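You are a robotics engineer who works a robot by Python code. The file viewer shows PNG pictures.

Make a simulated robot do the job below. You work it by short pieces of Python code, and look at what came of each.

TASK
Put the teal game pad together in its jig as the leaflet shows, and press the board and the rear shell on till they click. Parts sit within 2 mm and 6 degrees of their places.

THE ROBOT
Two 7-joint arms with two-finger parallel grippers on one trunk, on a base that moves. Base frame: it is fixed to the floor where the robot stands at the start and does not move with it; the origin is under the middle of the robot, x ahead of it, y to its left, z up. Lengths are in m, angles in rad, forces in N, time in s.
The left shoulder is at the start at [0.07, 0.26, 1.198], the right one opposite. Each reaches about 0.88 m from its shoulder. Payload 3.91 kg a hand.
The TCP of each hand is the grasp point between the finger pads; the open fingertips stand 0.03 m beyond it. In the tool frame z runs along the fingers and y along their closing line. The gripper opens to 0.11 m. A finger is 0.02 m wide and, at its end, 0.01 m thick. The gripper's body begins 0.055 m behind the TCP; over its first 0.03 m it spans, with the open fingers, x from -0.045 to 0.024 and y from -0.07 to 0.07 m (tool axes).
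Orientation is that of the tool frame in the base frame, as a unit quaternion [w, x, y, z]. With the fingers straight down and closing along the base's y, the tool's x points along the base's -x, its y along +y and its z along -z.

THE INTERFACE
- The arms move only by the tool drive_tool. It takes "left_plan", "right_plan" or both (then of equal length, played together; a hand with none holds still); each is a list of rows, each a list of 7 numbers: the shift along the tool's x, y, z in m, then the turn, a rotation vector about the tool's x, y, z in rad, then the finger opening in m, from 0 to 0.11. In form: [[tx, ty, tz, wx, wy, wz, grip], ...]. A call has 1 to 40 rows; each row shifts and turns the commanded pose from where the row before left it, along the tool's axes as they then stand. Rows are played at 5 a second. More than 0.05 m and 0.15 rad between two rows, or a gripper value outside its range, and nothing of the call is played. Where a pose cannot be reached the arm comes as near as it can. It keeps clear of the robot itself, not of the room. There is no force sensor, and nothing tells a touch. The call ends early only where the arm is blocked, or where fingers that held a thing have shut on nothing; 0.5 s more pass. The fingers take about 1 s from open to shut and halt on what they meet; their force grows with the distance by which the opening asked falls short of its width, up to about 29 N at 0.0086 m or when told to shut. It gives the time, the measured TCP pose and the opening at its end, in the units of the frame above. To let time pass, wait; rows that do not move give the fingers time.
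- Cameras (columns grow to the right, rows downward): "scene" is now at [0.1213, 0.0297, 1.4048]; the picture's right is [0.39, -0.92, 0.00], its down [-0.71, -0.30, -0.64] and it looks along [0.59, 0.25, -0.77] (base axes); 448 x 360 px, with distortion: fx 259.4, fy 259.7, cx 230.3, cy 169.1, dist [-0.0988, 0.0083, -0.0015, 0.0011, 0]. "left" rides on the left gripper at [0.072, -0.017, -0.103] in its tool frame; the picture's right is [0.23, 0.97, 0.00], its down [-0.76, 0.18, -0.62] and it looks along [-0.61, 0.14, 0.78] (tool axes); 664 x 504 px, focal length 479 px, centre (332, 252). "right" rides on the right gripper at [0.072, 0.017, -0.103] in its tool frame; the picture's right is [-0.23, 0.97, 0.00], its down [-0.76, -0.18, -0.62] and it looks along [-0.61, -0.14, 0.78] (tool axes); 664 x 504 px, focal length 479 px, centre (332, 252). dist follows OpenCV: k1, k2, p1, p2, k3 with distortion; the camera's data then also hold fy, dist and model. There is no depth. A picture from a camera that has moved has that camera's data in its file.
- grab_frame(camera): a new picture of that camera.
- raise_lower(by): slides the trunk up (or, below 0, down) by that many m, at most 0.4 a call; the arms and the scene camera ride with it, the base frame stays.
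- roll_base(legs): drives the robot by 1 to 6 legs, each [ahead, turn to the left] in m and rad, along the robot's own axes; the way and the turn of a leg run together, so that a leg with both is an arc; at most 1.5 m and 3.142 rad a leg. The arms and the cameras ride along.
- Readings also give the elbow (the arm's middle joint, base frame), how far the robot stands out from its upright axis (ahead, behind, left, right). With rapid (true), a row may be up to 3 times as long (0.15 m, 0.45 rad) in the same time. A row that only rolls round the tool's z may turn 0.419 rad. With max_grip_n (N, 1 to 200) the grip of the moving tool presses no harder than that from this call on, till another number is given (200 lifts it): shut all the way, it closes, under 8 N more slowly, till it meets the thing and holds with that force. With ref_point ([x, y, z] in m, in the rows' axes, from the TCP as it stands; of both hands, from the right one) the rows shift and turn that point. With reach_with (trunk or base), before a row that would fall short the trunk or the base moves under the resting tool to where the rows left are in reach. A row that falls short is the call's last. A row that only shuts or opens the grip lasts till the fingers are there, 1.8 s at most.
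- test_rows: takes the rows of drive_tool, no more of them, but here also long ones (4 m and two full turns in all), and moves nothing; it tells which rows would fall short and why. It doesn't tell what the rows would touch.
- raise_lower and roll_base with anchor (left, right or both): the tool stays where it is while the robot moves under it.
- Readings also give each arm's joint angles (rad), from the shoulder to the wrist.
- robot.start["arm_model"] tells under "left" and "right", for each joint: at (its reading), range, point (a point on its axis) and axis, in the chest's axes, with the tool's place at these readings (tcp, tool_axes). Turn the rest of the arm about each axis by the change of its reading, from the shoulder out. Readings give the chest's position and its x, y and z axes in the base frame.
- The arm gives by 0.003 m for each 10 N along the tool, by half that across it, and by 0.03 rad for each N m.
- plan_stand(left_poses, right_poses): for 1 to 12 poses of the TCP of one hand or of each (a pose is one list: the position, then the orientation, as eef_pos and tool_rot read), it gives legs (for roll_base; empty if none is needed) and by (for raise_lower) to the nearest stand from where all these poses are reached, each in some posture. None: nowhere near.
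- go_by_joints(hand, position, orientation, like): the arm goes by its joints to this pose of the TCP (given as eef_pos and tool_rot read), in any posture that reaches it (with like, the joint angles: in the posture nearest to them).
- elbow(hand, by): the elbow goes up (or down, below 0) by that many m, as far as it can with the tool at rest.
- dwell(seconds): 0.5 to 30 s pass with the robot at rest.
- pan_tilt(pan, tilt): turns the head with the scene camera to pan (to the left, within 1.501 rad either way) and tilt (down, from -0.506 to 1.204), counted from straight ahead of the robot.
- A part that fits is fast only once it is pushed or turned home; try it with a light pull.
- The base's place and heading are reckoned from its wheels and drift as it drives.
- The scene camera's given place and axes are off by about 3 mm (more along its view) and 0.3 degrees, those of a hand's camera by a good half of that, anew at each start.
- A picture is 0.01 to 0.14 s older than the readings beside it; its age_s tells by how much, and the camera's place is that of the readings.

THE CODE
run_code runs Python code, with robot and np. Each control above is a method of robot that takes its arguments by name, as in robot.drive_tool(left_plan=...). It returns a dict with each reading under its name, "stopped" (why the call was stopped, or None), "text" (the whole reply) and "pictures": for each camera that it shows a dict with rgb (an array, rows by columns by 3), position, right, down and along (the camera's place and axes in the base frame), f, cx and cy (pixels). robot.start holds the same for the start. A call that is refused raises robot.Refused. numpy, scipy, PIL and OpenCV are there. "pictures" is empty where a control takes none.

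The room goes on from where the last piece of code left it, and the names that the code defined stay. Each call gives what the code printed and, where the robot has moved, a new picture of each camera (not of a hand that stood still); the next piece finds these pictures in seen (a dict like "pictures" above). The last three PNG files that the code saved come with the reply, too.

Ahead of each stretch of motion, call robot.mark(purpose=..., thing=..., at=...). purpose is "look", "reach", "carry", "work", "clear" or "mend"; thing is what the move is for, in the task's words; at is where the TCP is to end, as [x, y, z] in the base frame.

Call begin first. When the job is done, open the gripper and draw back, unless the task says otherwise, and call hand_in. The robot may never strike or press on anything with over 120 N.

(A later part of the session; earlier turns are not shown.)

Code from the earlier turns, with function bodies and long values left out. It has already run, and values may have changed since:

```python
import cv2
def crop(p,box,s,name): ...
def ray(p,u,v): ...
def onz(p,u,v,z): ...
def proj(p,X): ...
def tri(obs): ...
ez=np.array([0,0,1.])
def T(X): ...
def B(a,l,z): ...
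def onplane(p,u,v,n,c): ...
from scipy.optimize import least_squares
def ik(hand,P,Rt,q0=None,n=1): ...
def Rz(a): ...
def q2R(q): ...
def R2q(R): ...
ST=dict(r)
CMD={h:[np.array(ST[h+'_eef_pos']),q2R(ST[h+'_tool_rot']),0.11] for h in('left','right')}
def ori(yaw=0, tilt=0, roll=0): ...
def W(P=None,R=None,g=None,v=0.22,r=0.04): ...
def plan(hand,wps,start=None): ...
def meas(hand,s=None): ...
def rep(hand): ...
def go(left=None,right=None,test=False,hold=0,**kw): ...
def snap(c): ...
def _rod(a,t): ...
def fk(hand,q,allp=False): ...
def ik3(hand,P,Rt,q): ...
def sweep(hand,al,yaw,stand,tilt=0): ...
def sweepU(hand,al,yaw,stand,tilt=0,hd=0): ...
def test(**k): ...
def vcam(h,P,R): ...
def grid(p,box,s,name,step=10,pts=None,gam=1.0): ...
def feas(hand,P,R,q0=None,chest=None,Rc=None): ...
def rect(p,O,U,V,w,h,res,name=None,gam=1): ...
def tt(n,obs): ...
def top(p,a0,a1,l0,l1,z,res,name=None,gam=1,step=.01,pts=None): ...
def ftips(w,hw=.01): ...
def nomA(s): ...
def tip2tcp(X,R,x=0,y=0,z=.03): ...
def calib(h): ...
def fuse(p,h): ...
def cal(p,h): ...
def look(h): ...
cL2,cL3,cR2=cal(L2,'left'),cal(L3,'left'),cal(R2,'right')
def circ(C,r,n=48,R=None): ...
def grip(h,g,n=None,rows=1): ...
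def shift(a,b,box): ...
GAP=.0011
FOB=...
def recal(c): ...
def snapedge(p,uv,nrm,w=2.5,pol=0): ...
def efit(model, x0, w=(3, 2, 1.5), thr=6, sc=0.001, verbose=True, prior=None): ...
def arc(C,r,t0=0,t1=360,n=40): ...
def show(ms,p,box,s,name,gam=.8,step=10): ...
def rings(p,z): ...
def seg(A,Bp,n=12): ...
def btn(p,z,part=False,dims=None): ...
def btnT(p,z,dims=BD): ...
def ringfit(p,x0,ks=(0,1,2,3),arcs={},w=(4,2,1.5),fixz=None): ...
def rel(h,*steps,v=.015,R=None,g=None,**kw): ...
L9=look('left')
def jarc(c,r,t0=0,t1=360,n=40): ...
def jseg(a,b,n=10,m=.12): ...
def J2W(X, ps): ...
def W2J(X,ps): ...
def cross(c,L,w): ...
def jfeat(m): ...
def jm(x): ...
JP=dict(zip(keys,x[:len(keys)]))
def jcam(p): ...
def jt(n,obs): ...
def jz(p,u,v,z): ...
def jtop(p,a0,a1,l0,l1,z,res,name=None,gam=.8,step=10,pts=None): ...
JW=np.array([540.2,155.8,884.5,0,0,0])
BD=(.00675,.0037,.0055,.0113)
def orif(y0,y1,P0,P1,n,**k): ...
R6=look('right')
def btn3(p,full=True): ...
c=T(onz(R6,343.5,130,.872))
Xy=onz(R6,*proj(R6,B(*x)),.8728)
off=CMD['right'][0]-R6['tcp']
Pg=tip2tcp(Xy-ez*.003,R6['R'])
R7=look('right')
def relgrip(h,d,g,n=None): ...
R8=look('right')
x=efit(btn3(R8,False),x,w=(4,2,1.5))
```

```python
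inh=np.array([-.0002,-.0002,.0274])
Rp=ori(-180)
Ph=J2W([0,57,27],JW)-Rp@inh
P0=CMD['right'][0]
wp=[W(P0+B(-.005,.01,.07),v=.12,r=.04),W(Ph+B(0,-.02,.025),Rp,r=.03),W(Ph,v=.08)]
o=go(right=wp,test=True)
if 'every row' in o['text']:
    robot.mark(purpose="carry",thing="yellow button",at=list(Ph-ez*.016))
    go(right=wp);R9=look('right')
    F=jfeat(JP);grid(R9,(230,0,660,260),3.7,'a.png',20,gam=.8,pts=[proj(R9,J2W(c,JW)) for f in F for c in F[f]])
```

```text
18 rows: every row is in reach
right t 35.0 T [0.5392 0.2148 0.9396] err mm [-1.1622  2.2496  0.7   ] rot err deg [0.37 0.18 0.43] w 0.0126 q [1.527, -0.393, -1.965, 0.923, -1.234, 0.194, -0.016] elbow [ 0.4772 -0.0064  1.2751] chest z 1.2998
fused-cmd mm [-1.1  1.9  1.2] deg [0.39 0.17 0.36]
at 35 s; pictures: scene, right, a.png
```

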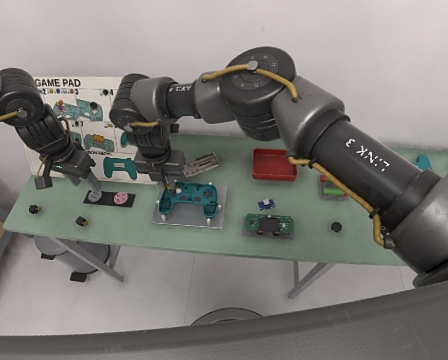

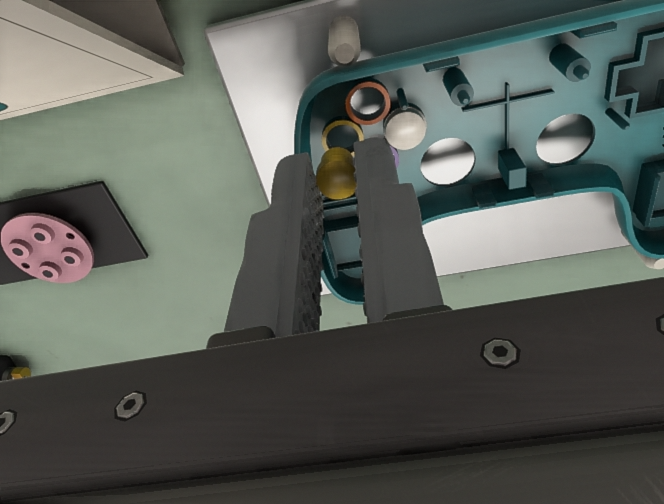

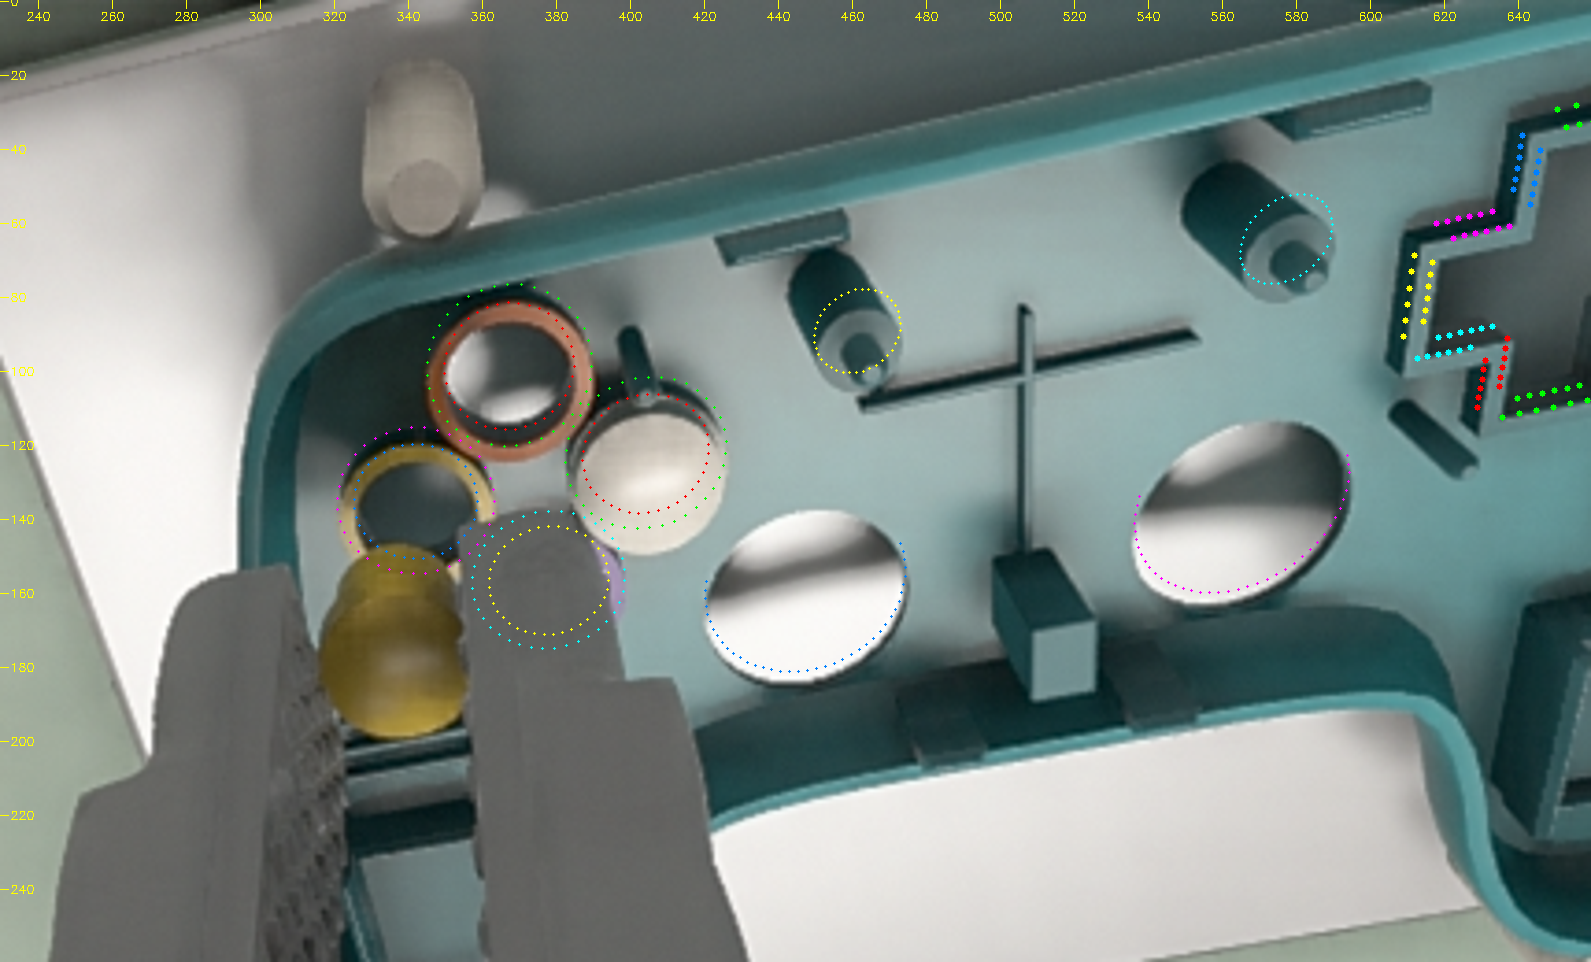

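```python
def mkmask(p,extra=()):
    m=np.zeros(p['rgb'].shape[:2],np.uint8);w=p['w']/2
    for s in(-1,1):
        for z0,z1,t0,t1 in((.031,.008,.0115,.0115),(.012,-.045,.015,.017)):
            X=np.array([[x,s*y,z] for x in(-.011,.011) for z,t in((z0,t0),(z1,t1)) for y in(w-.0005,w+t)])
            cv2.fillConvexPoly(m,cv2.convexHull(proj(p,p['tcp']+X@p['R'].T).astype(np.int32)),1)
    cv2.fillConvexPoly(m,np.array([(0,255),(664,365),(664,504),(0,504)] if p['h']=='left' else [(0,372),(664,268),(664,504),(0,504)],np.int32),1)
    for X in extra:cv2.fillConvexPoly(m,cv2.convexHull(proj(p,X).astype(np.int32)),1)
    return cv2.dilate(m,np.ones((5,5),np.uint8))
_se=snapedge if '_se' not in globals() else _se
def snapedge(p,uv,nrm,w=2.5,pol=0):
    e,g=_se(p,uv,nrm,w,pol)
    if p.get('mask') is not None:
        m=p['mask'];g=g*(1-m[np.clip(uv[:,1].round().astype(int),0,m.shape[0]-1),np.clip(uv[:,0].round().astype(int),0,m.shape[1]-1)])
    return e,g
def coarse(p,curves,ps,rng=4,st=.3,yaws=(0,),zs=(0,)):
    im=cv2.GaussianBlur(p['rgb'].astype(np.float32),(0,0),.8);gx=cv2.Sobel(im,cv2.CV_32F,1,0)/8;gy=cv2.Sobel(im,cv2.CV_32F,0,1)/8
    best=(-1,None);X=np.vstack(curves);ps=np.r_[ps,np.zeros(6-len(ps))]
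    for yw in yaws:
      for dz in zs:
        p0=ps+[0,0,dz,yw,0,0]
        t=np.vstack([np.gradient(proj(p,J2W(c,p0)),axis=0) for c in curves]);n=np.stack([t[:,1],-t[:,0]],1);n/=np.linalg.norm(n,axis=1)[:,None]
        u0=proj(p,J2W(X,p0));da=proj(p,J2W(X,p0+[1,0,0,0,0,0]))-u0;dl=proj(p,J2W(X,p0+[0,1,0,0,0,0]))-u0
        for a in np.arange(-rng,rng+1e-6,st):
            for l in np.arange(-rng,rng+1e-6,st):
                u=(u0+a*da+l*dl).round().astype(int);ok=(u[:,0]>1)&(u[:,1]>1)&(u[:,0]<662)&(u[:,1]<502);u=u[ok]
                g=np.linalg.norm(gx[u[:,1],u[:,0]]*n[ok,:1]+gy[u[:,1],u[:,0]]*n[ok,1:],axis=1)
                if p.get('mask') is not None:g=g*(1-p['mask'][u[:,1],u[:,0]])
                s=np.sqrt(g).sum()
                if s>best[0]:best=(s,p0+[a,l,0,0,0,0])
    return best[1]
def locate(p,curves,ps0,extra=(),rng=4,sg=(3,3,2,6,4,4),yaws=(0,),zs=(0,),name=None,box=None,s=3,thr=4,gam=.7):
    q=dict(p);q['mask']=mkmask(p,extra)
    x0=coarse(q,curves,ps0,rng,yaws=yaws,zs=zs) if rng else np.array(ps0,float)
    mod=lambda x:[(q,J2W(c,x)) for c in curves]
    x=efit(mod,x0,w=(2,1.5,1.25),thr=thr,sc=1,prior=lambda y:(y-x0)/np.array(sg)*.4,verbose=False)
    print('pose',x.round(2))
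    if name:
        uv=proj(q,J2W(np.vstack(curves),x));u=np.clip(uv.round().astype(int),0,[663,503]);uv=uv[q['mask'][u[:,1],u[:,0]]==0]
        if box is None:
            box=(int(max(0,uv[:,0].min()-25)),int(max(0,uv[:,1].min()-25)),int(min(664,uv[:,0].max()+25)),int(min(380,uv[:,1].max()+30)));s=min(1400/(box[2]-box[0]),800/(box[3]-box[1]))
        grid(p,box,s,name,20,pts=[uv],gam=gam)
    return x
def jloc(p,fs,extra=(),ps0=None,**k):
    F=jfeat(JP);F.update(FX);p['J']=locate(p,[c for f in fs for c in F[f]],JW if ps0 is None else ps0,extra,**k);return p['J']
FX={}
def tw(p,x):return p['tcp']+np.array(x)@p['R'].T
def bhull(p):C=tw(p,inh);return [np.vstack([circ(C,.007),circ(C-ez*.012,.0058)])]
jloc(R9,'oyxTtSs',bhull(R9),name='a.png')
x=efit(lambda x:[(R9,J2W(jarc(x[:3],x[3]),R9['J'])),(L9,J2W(jarc(x[:3],x[4]),L9['J']))],[0,35,3.7,6.75,6.75],sc=1,verbose=False);print('white seated',x)
x=efit(btn3(R9,False),T(tw(R9,inh)));print('in tool',R9['R'].T@(B(*x)-R9['tcp'])*1e3)
```

```text
pose [539.03 155.91 885.8    0.96  -1.86  -4.73]
white seated [ 0.3321 35.1344  3.6985  6.851   6.8526]
fit [539.61 214.66 913.86] n 61 med 0.23
in tool [ 0.4098 -0.0187 26.2036]
at 35 s; pictures: a.png
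```

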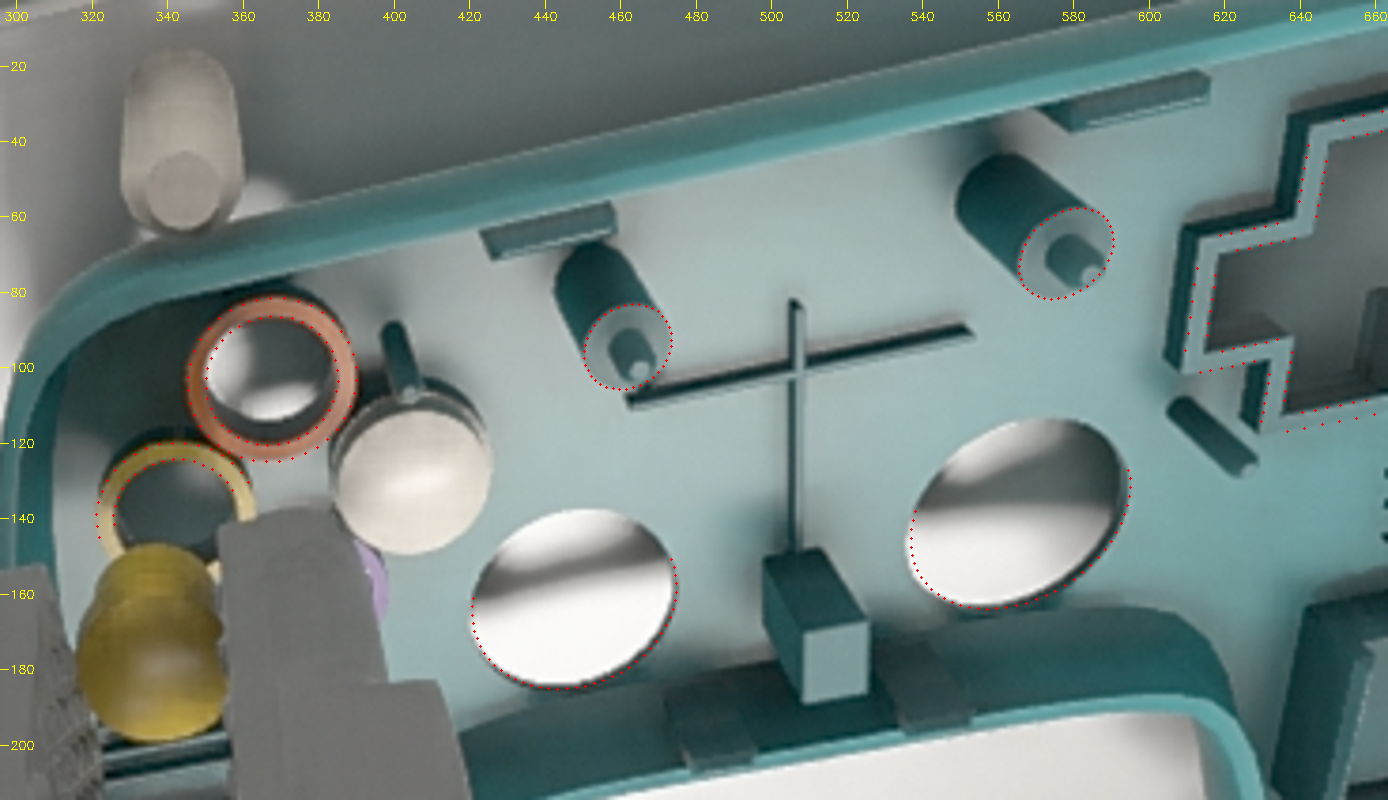

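```python
BD=(.0068,.0037,.00553,.0114)
def inhand(p,zt,x0):
    z=(tw(p,[x0[0],x0[1],zt]))[2];c=T(onz(p,*proj(p,tw(p,x0)),z));x=efit(btnT(p,z,BD),[c[0],c[1],c[0],c[1]])
    a=p['R'].T@(B(x[0],x[1],z)-p['tcp']);b=p['R'].T@(B(x[2],x[3],z-BD[3])-p['tcp']);print('in hand',a*1e3,b*1e3);return a,b
inh,inb=inhand(R9,.0278,inh)
def jrel(p,x):return W2J(tw(p,x),p['J'])
print(jrel(R9,inh),jrel(R9,inb))
d=np.array([0,57,3.2])-jrel(R9,inb);print(d)
rel('right',(d[0],d[1],d[2]*.6),(0,0,d[2]*.4),v=.025)
R10=look('right');jloc(R10,'oyxTtSs',bhull(R10),name='a.png',box=(270,70,500,230),s=6)
print(jrel(R10,inh),jrel(R10,inb),jrel(R10,ftips(.03))[:,2])
```

```text
fit [538.69 214.88 538.76 214.85] n 100 med 0.21
in hand [-0.5088 -0.2378 27.8011] [-0.3991 -0.1229 39.2004]
[-0.1666 58.9212 26.5803] [-0.1433 58.9065 15.18  ]
[  0.1433  -1.9065 -11.98  ]
right t 36.2 T [0.5393 0.212  0.9267] err mm [-1.2864  1.3401 -0.22  ] rot err deg [ 0.28  0.31 -0.13] w 0.0126 q [1.503, -0.394, -1.977, 0.908, -1.222, 0.183, -0.016] elbow [ 0.4789 -0.0066  1.2662] chest z 1.2998
fused-cmd mm [-1.5  1.4 -0. ] deg [ 0.28  0.22 -0.12]
pose [539.35 155.14 884.6    1.02  -2.82  -3.69]
[-0.7754 57.3087 14.6488] [-0.7524 57.2813  3.2486] [12.4836 12.6356 12.2532 12.4053]
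at 36 s; pictures: scene, right, a.png
```

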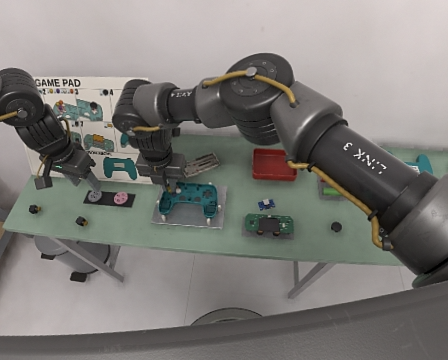

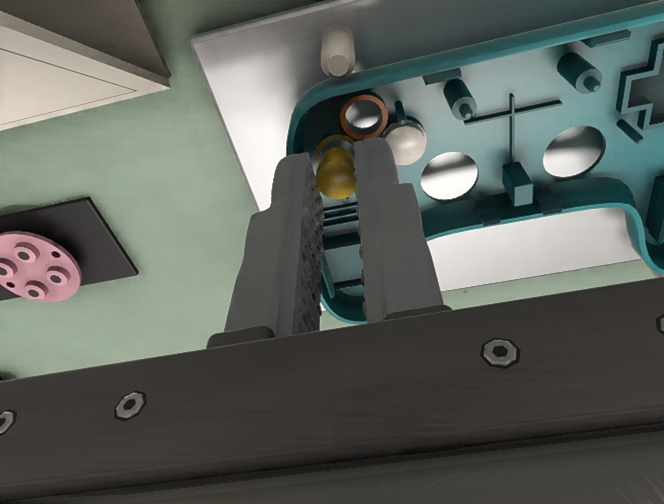

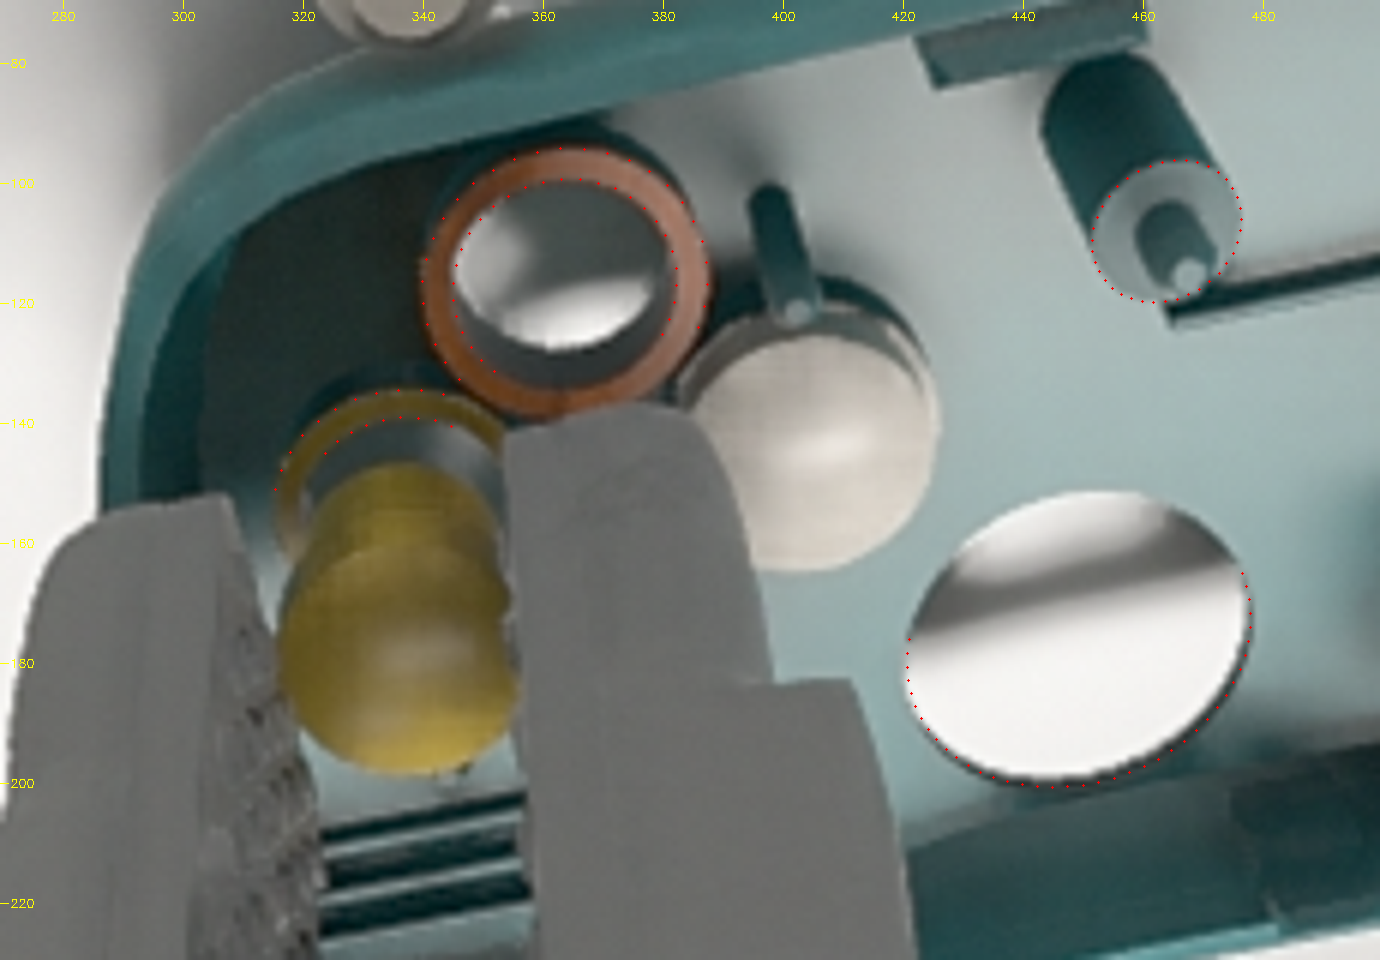

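```python
for z in(7,8,9):print(z,jz(R10,400,85.5,z).round(1),jz(L9,280,89.7,z).round(1))
rel('right',(.75,-.3,-1.3),(0,0,-2.6),v=.008)
R11=look('right');jloc(R11,'oyxTtSs',bhull(R11),name='a.png',box=(270,70,500,230),s=6)
print(jrel(R11,inh),jrel(R11,inb),jrel(R11,ftips(.03))[:,2]);_=inhand(R11,.0278,inh)
```

```text
7 [21.2 33.7  7. ] [23.8 -0.9  7. ]
8 [21.5 33.8  8. ] [23.1 -0.5  8. ]
9 [21.9 33.8  9. ] [22.3 -0.2  9. ]
right t 37.1 T [0.5403 0.2135 0.9233] err mm [-0.9881  3.1068  0.28  ] rot err deg [ 0.37  0.18 -0.25] w 0.0126 q [1.494, -0.398, -1.986, 0.894, -1.215, 0.185, -0.024] elbow [ 0.4732 -0.0048  1.263 ] chest z 1.2998
fused-cmd mm [-0.7  3.2  0.4] deg [ 0.37  0.15 -0.23]
pose [539.39 156.82 884.52  -0.89  -1.16  -2.64]
[ 0.6002 57.1604 11.1953] [ 0.6507 57.1327 -0.2048] [9.0551 9.159  8.8252 8.9291]
fit [540.08 213.91 540.12 213.99] n 98 med 0.16
in hand [-0.4413 -0.1485 27.7992] [-0.3683 -0.1572 39.1994]
at 37 s; pictures: scene, right, a.png
```

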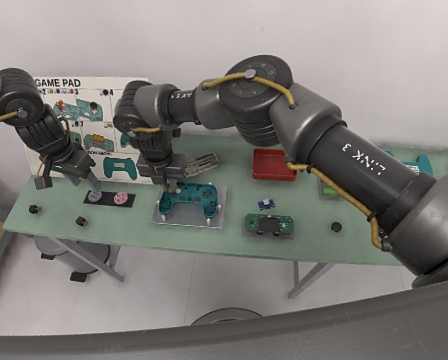

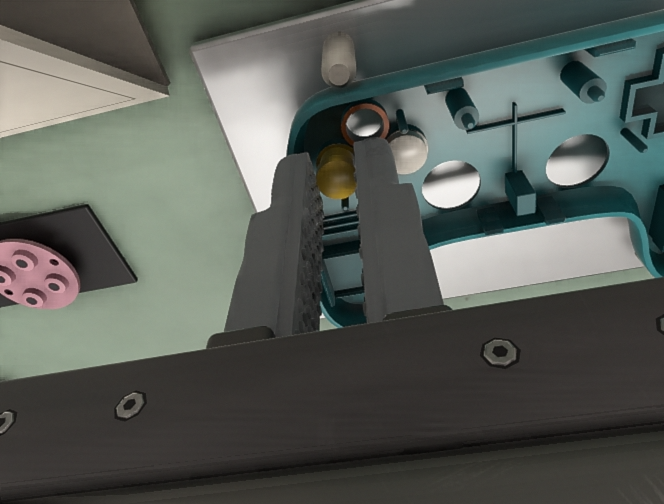

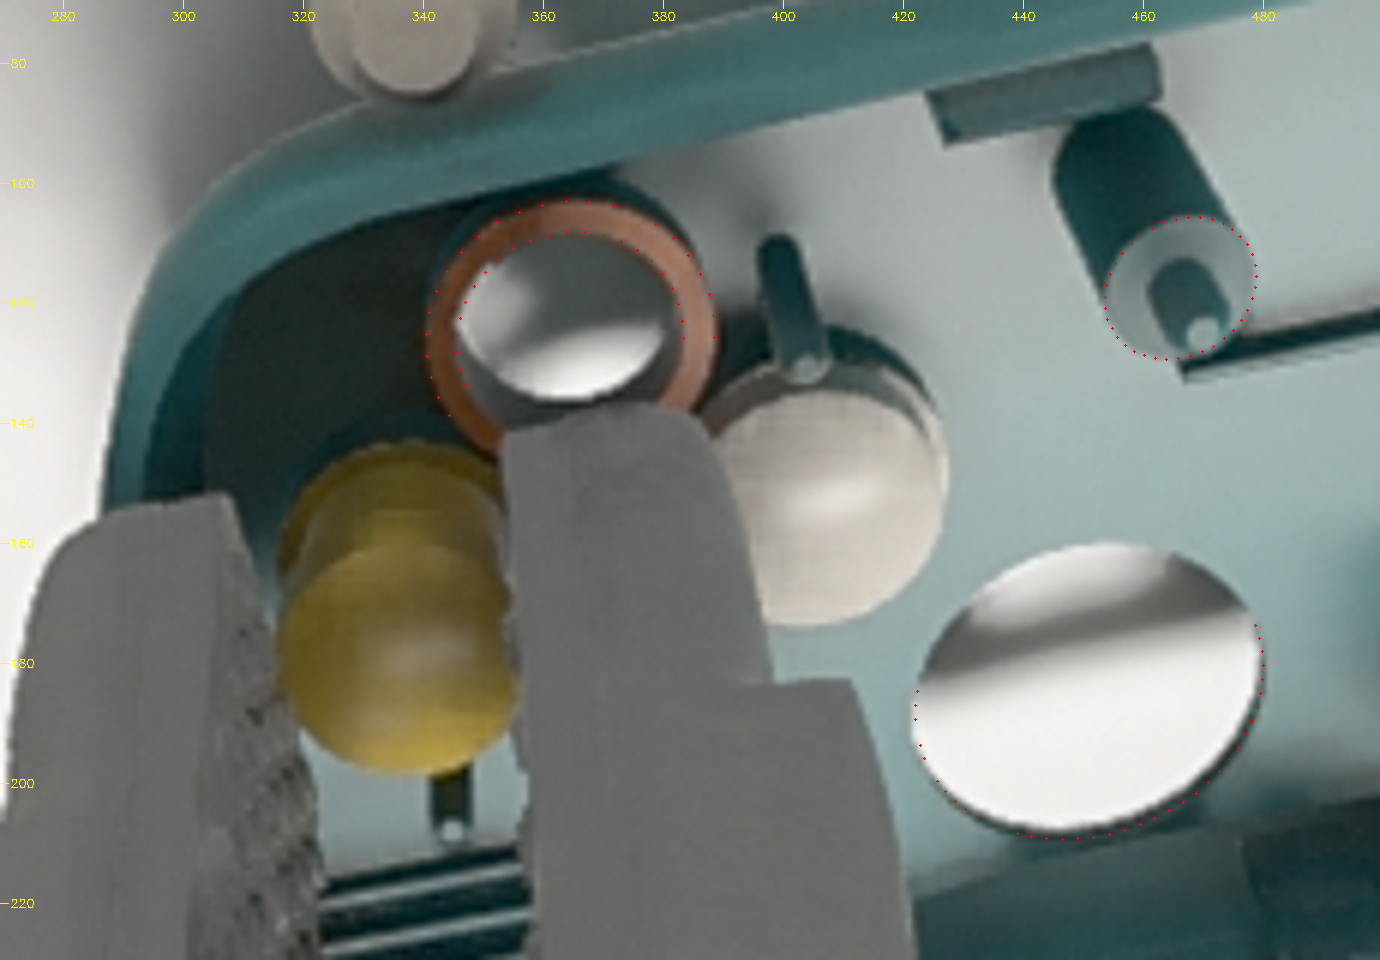

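```python
robot.mark(purpose="clear",thing="yellow button",at=list(CMD['right'][0]+ez*.05))
grip('right',.018)
R12=look('right');jloc(R12,'oxTtSs',name=None)
grid(R12,(270,70,500,230),6,'a.png',gam=.7,pts=[proj(R12,J2W(jarc((0,57,3.7),6.8),R12['J']))]);
```

```text
right t 37.9 T [0.5389 0.2129 0.9234] err mm [-2.4185  2.4792  0.38  ] rot err deg [ 0.37  0.18 -0.13] w 0.0177 q [1.494, -0.398, -1.984, 0.897, -1.215, 0.183, -0.021] elbow [ 0.4732 -0.0048  1.263 ] chest z 1.2998
fused-cmd mm [-2.5  2.6  0.7] deg [ 0.4   0.13 -0.13]
pose [538.53 155.91 885.14  -0.06  -4.52  -4.67]
at 38 s; pictures: scene, right, a.png
```

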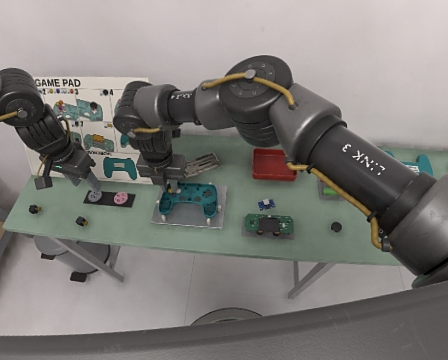

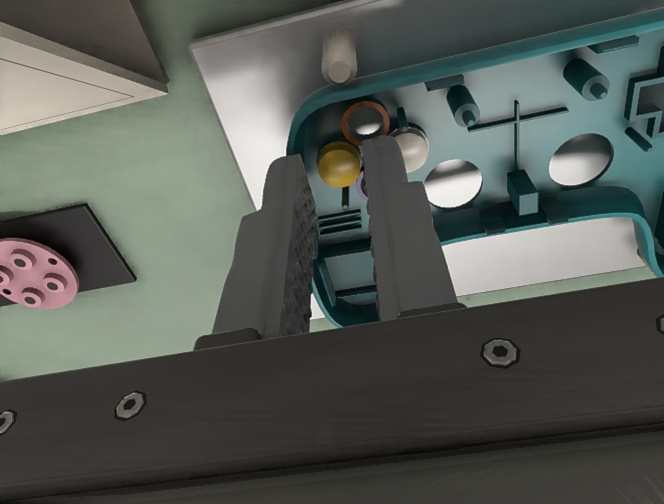

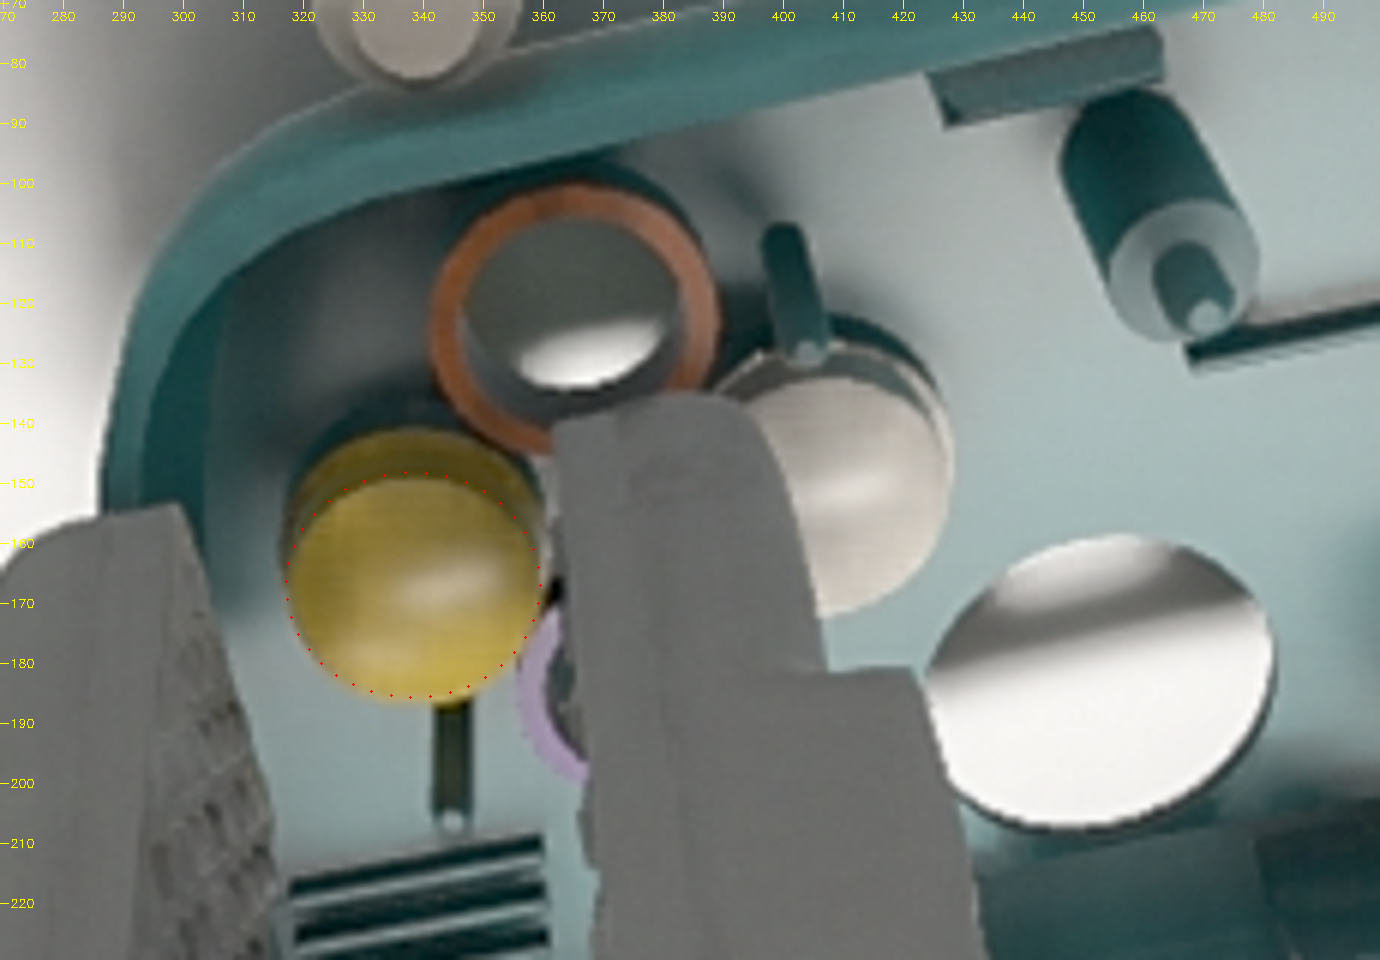

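```python
Rg=ori(0,6);Xp=B(.7205,-.215,.872)
Ph=tip2tcp(Xp+B(-.004,0,.026),Rg)+B(.001,-.002,.001)
P0=CMD['right'][0]
wp=[W(P0+ez*.05,v=.12,r=.03),W(B(.60,-.03,.985),ori(-270,2),.024,r=.08),W(B(.675,-.2,.96),ori(-350,5),r=.03),W(Ph,Rg,v=.1)]
o=go(right=wp,test=True)
if 'every row' in o['text']:
    robot.mark(purpose="reach",thing="purple button",at=list(Xp+ez*.026))
    go(right=wp);R13=look('right')
    grid(R13,(270,70,410,210),7,'a.png',gam=.7,pts=[proj(R13,circ(Xp,.0068))])
```

```text
28 rows: every row is in reach
right t 43.9 T [ 0.7131 -0.2141  0.9274] err mm [-1.264   2.9259 -1.4357] rot err deg [ 0.43  0.03 -0.09] w 0.0237 q [1.52, 0.646, -1.887, 1.382, -1.159, -0.056, 2.525] elbow [ 0.5347 -0.3769  1.2721] chest z 1.297
fused-cmd mm [-1.4  2.2 -1.5] deg [ 0.43  0.08 -0.17]
at 44 s; pictures: scene, right, a.png
```

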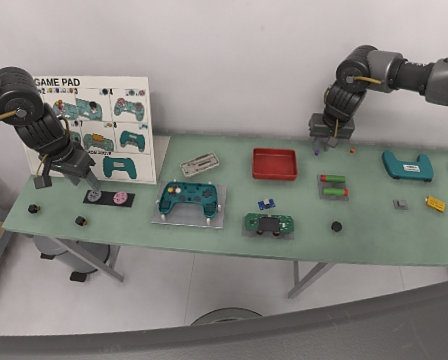

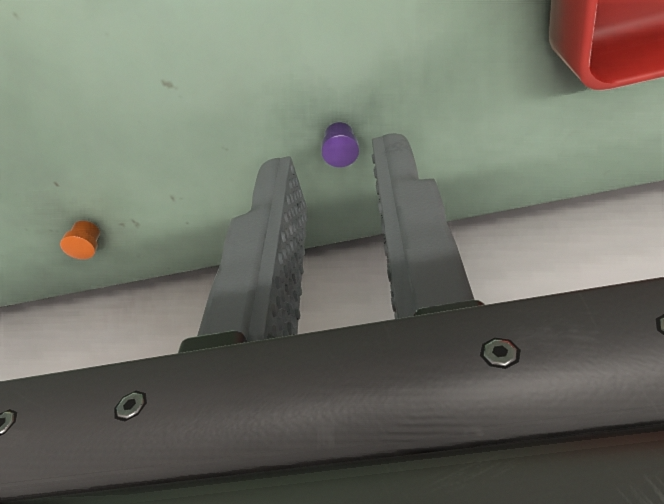

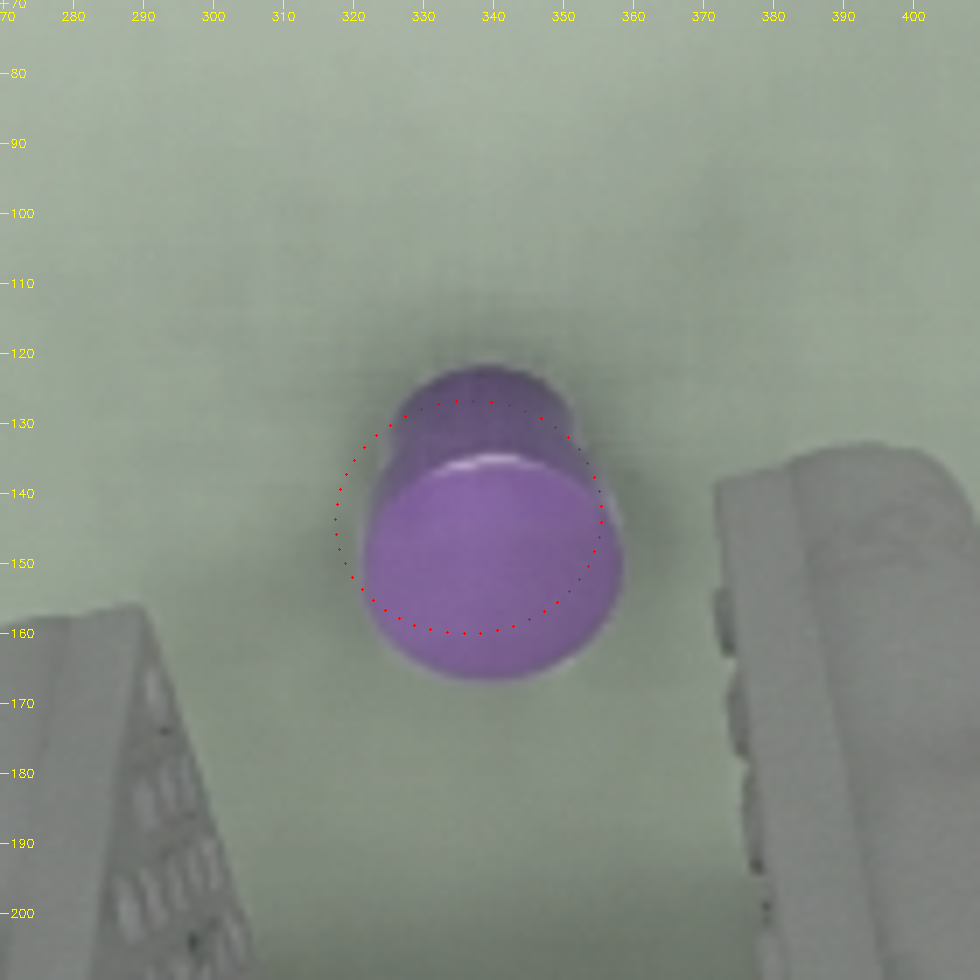

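```python
c=T(onz(R13,340,150.5,.872));x=efit(btn3(R13),c)
tt('purple',[(R13,340,150.5),(cR2,198,221.7)]);tt('speck',[(R13,169,84),(cR2,110,215)])
Xp=onz(R13,*proj(R13,B(*x)),.871);Xo=onz(R13,78.5,246.5,.871);print(T(Xp),T(Xo),'edge',T(onz(R13,330,244,.858)))
off=CMD['right'][0]-R13['tcp']
Pg=tip2tcp(Xp-ez*.004,R13['R'])
go(right=[W(Pg+off+ez*.012,None,None,v=.06,r=.006),W(Pg+off,v=.035)])
R14=look('right')
x=efit(btn3(R14),T(Xp),w=(5,3,1.5));it=R14['R'].T@(B(*x)-R14['tcp'])*1e3;print('in tool',it)
show(btn3(R14)(x),R14,(280,120,390,220),8,'a.png',gam=.6);
```

```text
fit [ 724.72 -214.58  870.52] n 95 med 0.1
purple [ 0.7185 -0.214   0.8778] [1.2 1.2]
speck [ 0.6262 -0.2269  1.0069] [22.1 22.1]
[ 0.7244 -0.2145  0.871 ] [ 0.7427 -0.3324  0.871 ] edge [ 0.7807 -0.2313  0.858 ]
right t 45.3 T [ 0.722  -0.2152  0.8973] err mm [-0.7016  1.7044 -1.0809] rot err deg [ 0.42 -0.08 -0.09] w 0.0237 q [1.461, 0.611, -1.894, 1.286, -1.105, -0.059, 2.47] elbow [ 0.5381 -0.3646  1.2513] chest z 1.297
fused-cmd mm [-0.7  2.1 -1.2] deg [ 0.4  -0.01 -0.12]
fit [ 725.65 -214.75  871.26] n 96 med 0.08
in tool [-0.9126 -0.1607 26.1485]
at 45 s; pictures: scene, right, a.png
```

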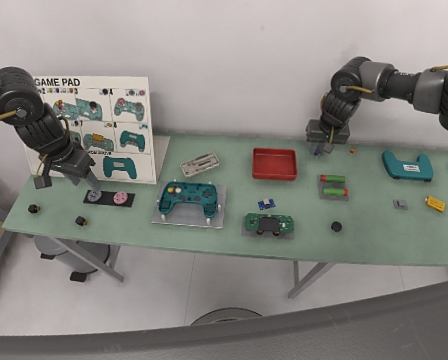

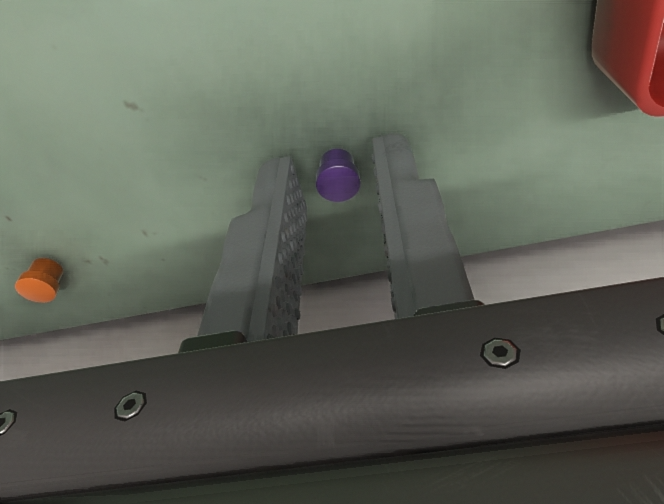

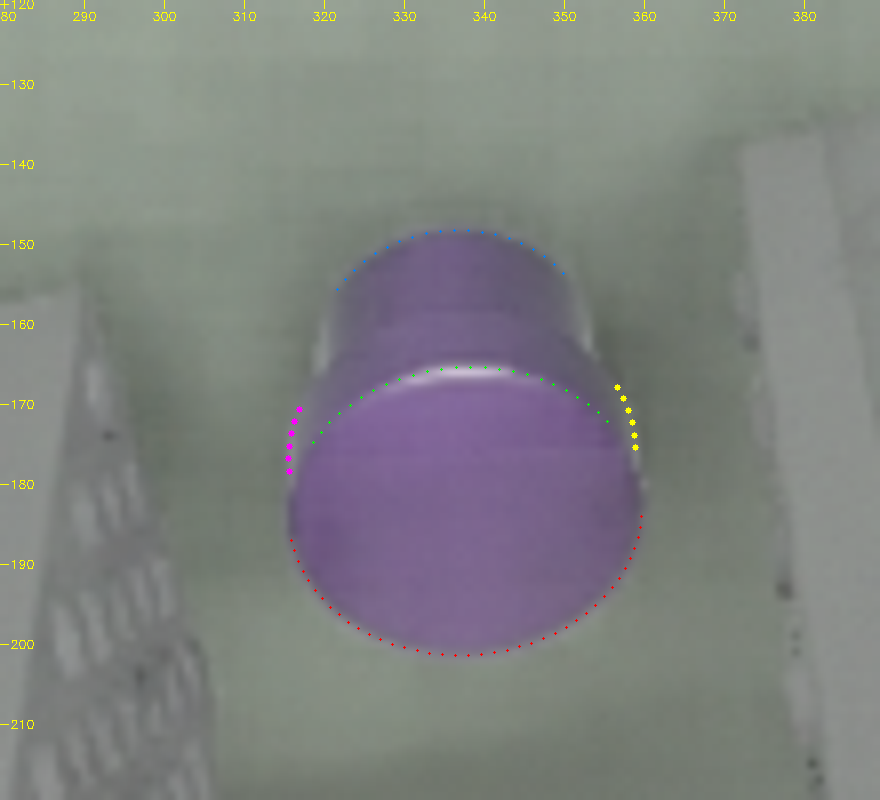

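```python
grip('right',0)
R15=look('right')
inh,inb=inhand(R15,.0262,it*1e-3)
assert .0115<ST['right_gripper_width']<.014
Rp=ori(90,6)
JR=np.array([539.8,156,885,0,0,0]);offR=B(.001,-.002,0)
Ph=J2W([-11,46,8],JR)-Rp@inb+offR
P0=CMD['right'][0]
wp=[W(P0+B(-.02,.005,.075),v=.12,r=.04),W(B(.63,-.07,.975),ori(25,6),r=.08),W(Ph+B(0,-.005,.03),Rp,r=.02),W(Ph,v=.06)]
o=go(right=wp,test=True)
if 'every row' in o['text']:
    robot.mark(purpose="carry",thing="purple button",at=list(Ph-ez*.011))
    go(right=wp);R16=look('right')
    jloc(R16,'opxTtSs',bhull(R16),name='a.png')
    inh,inb=inhand(R16,.0262,inh)
    print(jrel(R16,inh),jrel(R16,inb),jrel(R16,ftips(.03))[:,2])
```

```text
right t 46.6 T [ 0.7223 -0.2157  0.8976] err mm [-0.4284  1.2091 -0.7809] rot err deg [ 0.43  0.03 -0.09] w 0.0127 q [1.461, 0.611, -1.894, 1.285, -1.105, -0.058, 2.468] elbow [ 0.539  -0.3688  1.2523] chest z 1.297
fused-cmd mm [-0.5  1.7 -1. ] deg [ 0.41  0.06 -0.12]
fit [ 725.63 -215.29  725.65 -215.19] n 99 med 0.12
in hand [-0.7036 -0.2169 26.1778] [ 0.4574 -0.2017 37.519 ]
19 rows: every row is in reach
right t 50.9 T [0.5279 0.1994 0.931 ] err mm [-1.698   2.8562  0.6387] rot err deg [ 0.42  0.25 -0.14] w 0.0126 q [1.525, -0.243, -1.929, 1.206, -1.119, 0.072, 1.686] elbow [ 0.5095 -0.0529  1.2681] chest z 1.2984
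fused-cmd mm [-1.3  2.3  0.7] deg [ 0.39  0.25 -0.16]
pose [538.33 155.01 887.25   0.63 -14.55   2.51]
fit [528.48 202.64 528.29 202.46] n 93 med 0.24
in hand [-0.9248 -0.3306 26.2243] [ 0.52   -0.1915 37.5345]
[-9.8644 47.3758 18.5179] [-10.0257  47.3655   7.1161] [13.3697 15.8851 13.4278 15.9432]
at 51 s; pictures: scene, right, a.png
```

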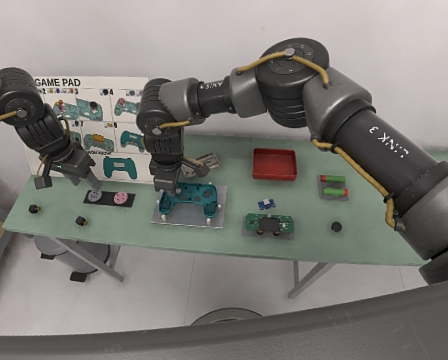

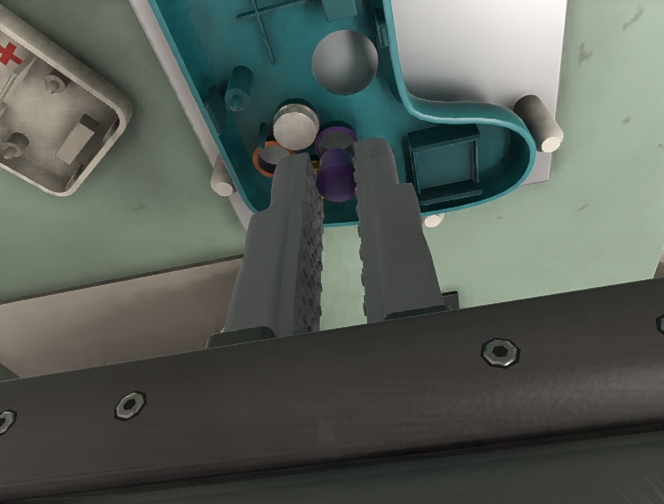

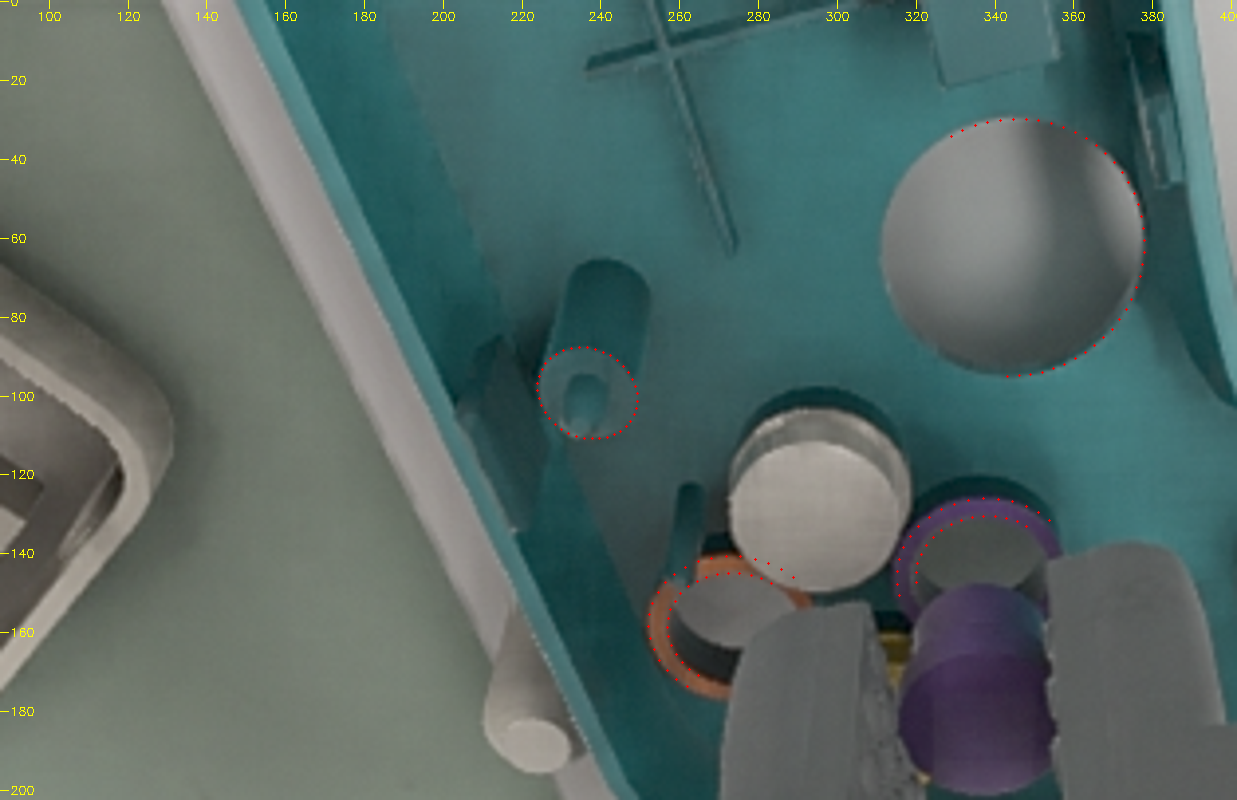

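```python
FX['W']=[jarc((.33,35.13,3.7),6.85)]
def jloc(p,fs,extra=(),ps0=None,**k):
    F=jfeat(JP);F.update(FX);c=W2J(p['position'],JW)
    for n,s in(('S',1),('s',-1)):
        t=np.degrees(np.arctan2(c[1]-21*s,c[0]+19));F[n]=[jarc((-19,21*s,JP['fz']),9.97,t-90,t+90)]
    k.setdefault('sg',(3,3,2,3,1.2,1.2))
    p['J']=locate(p,[c for f in fs for c in F[f]],JW if ps0 is None else ps0,extra,**k);return p['J']
FX['O']=[jarc((11,46,0),7.48,-30,100,20),jarc((11,46,0),5.87,-30,100,20),jarc((11,46,0),7.48,-100,-65,8),jarc((11,46,0),5.87,-150,-65,14)]
JR=np.array([539.3,155.8,885,0,-2,-2])
jloc(R16,'OpTSW',bhull(R16),ps0=JR,name='a.png',box=(200,20,420,220),s=5)
inh,inb=np.array([-.0008,-.00025,.0262]),np.array([.0005,-.0002,.03753])
print(jrel(R16,inh),jrel(R16,inb),jrel(R16,ftips(.03))[:,2])
```

```text
pose [538.4  155.04 887.15   0.46 -15.3    0.78]
[-9.9941 47.1972 18.6794] [-10.0854  47.3414   7.2762] [13.4895 16.0199 13.5994 16.1298]
at 51 s; pictures: a.png
```

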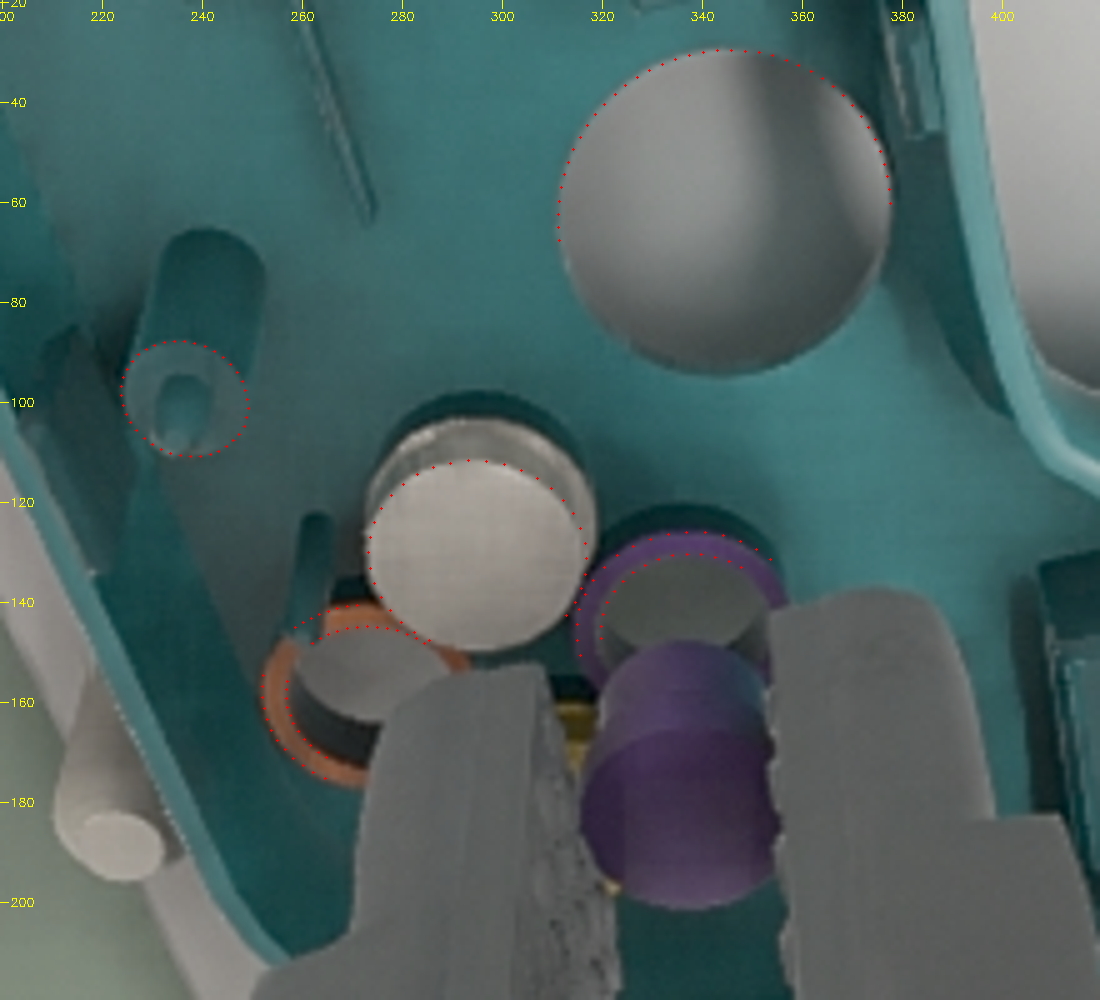

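```python
def efit(model,x0,w=(3,2,1.5),thr=6,sc=1e-3,verbose=True,prior=None):
    x=np.array(x0,float)
    for ww in w:
        obs=[]
        for m in model(x):
            uv=proj(m[0],m[1]);t=np.gradient(uv,axis=0);n=np.stack([t[:,1],-t[:,0]],1);n/=np.linalg.norm(n,axis=1)[:,None]
            e,g=snapedge(m[0],uv,n,ww,m[2] if len(m)>2 else 0);obs.append((e,n,g>thr))
        def res(y):return np.concatenate([((proj(m[0],m[1])-e)*n).sum(1)[ok] for m,(e,n,ok) in zip(model(y),obs)])
        def f(y):
            r=res(y);r=np.sign(r)*.4*np.sqrt(np.log1p((r/.4)**2))
            return r if prior is None else np.r_[r,prior(y)]
        o=least_squares(f,x,x_scale=sc);x=o.x
    efit.med=np.median(np.abs(res(x))).round(2);efit.n=len(res(x))
    if verbose:print('fit',(x/np.mean(sc)).round(2),'n',efit.n,'med',efit.med)
    return x
for s in(.3,1.2):
    jloc(R16,'OpTSW',bhull(R16),ps0=JR,sg=(3,3,2,3,s,s));print(efit.med,jrel(R16,inb))
```

```text
pose [538.97 155.99 885.01   3.4   -2.06  -1.96]
0.19 [-10.4958  46.5141   8.8197]
pose [538.98 156.   885.     3.34  -2.75  -1.46]
0.18 [-10.5123  46.4965   8.8545]
at 51 s; pictures: none, as the robot has not moved
```

```python
for dz in(-2,1,2,3):
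    jloc(R16,'OpTSW',bhull(R16),ps0=JR+[0,0,dz,0,0,0]);print(efit.med,jrel(R16,inb))
jloc(R16,'OpTSW',bhull(R16),ps0=R16['J'],rng=0,name='a.png',box=(200,20,420,220),s=5);print(efit.med,jrel(R16,inb))
```

```text
pose [538.96 155.98 885.04   3.18  -2.81  -1.41]
0.18 [-10.5005  46.5131   8.8162]
pose [538.54 155.27 886.44   2.94  -3.86  -1.12]
0.28 [-10.1024  47.2131   7.4618]
pose [538.54 155.26 886.46   2.97  -3.88  -1.12]
0.28 [-10.0972  47.2219   7.4462]
pose [538.52 155.24 886.51   2.88  -3.91  -1.1 ]
0.3 [-10.084   47.2451   7.3944]
pose [538.52 155.22 886.59   3.13  -5.53  -0.25]
0.27 [-10.0788  47.2534   7.3851]
at 51 s; pictures: a.png
```

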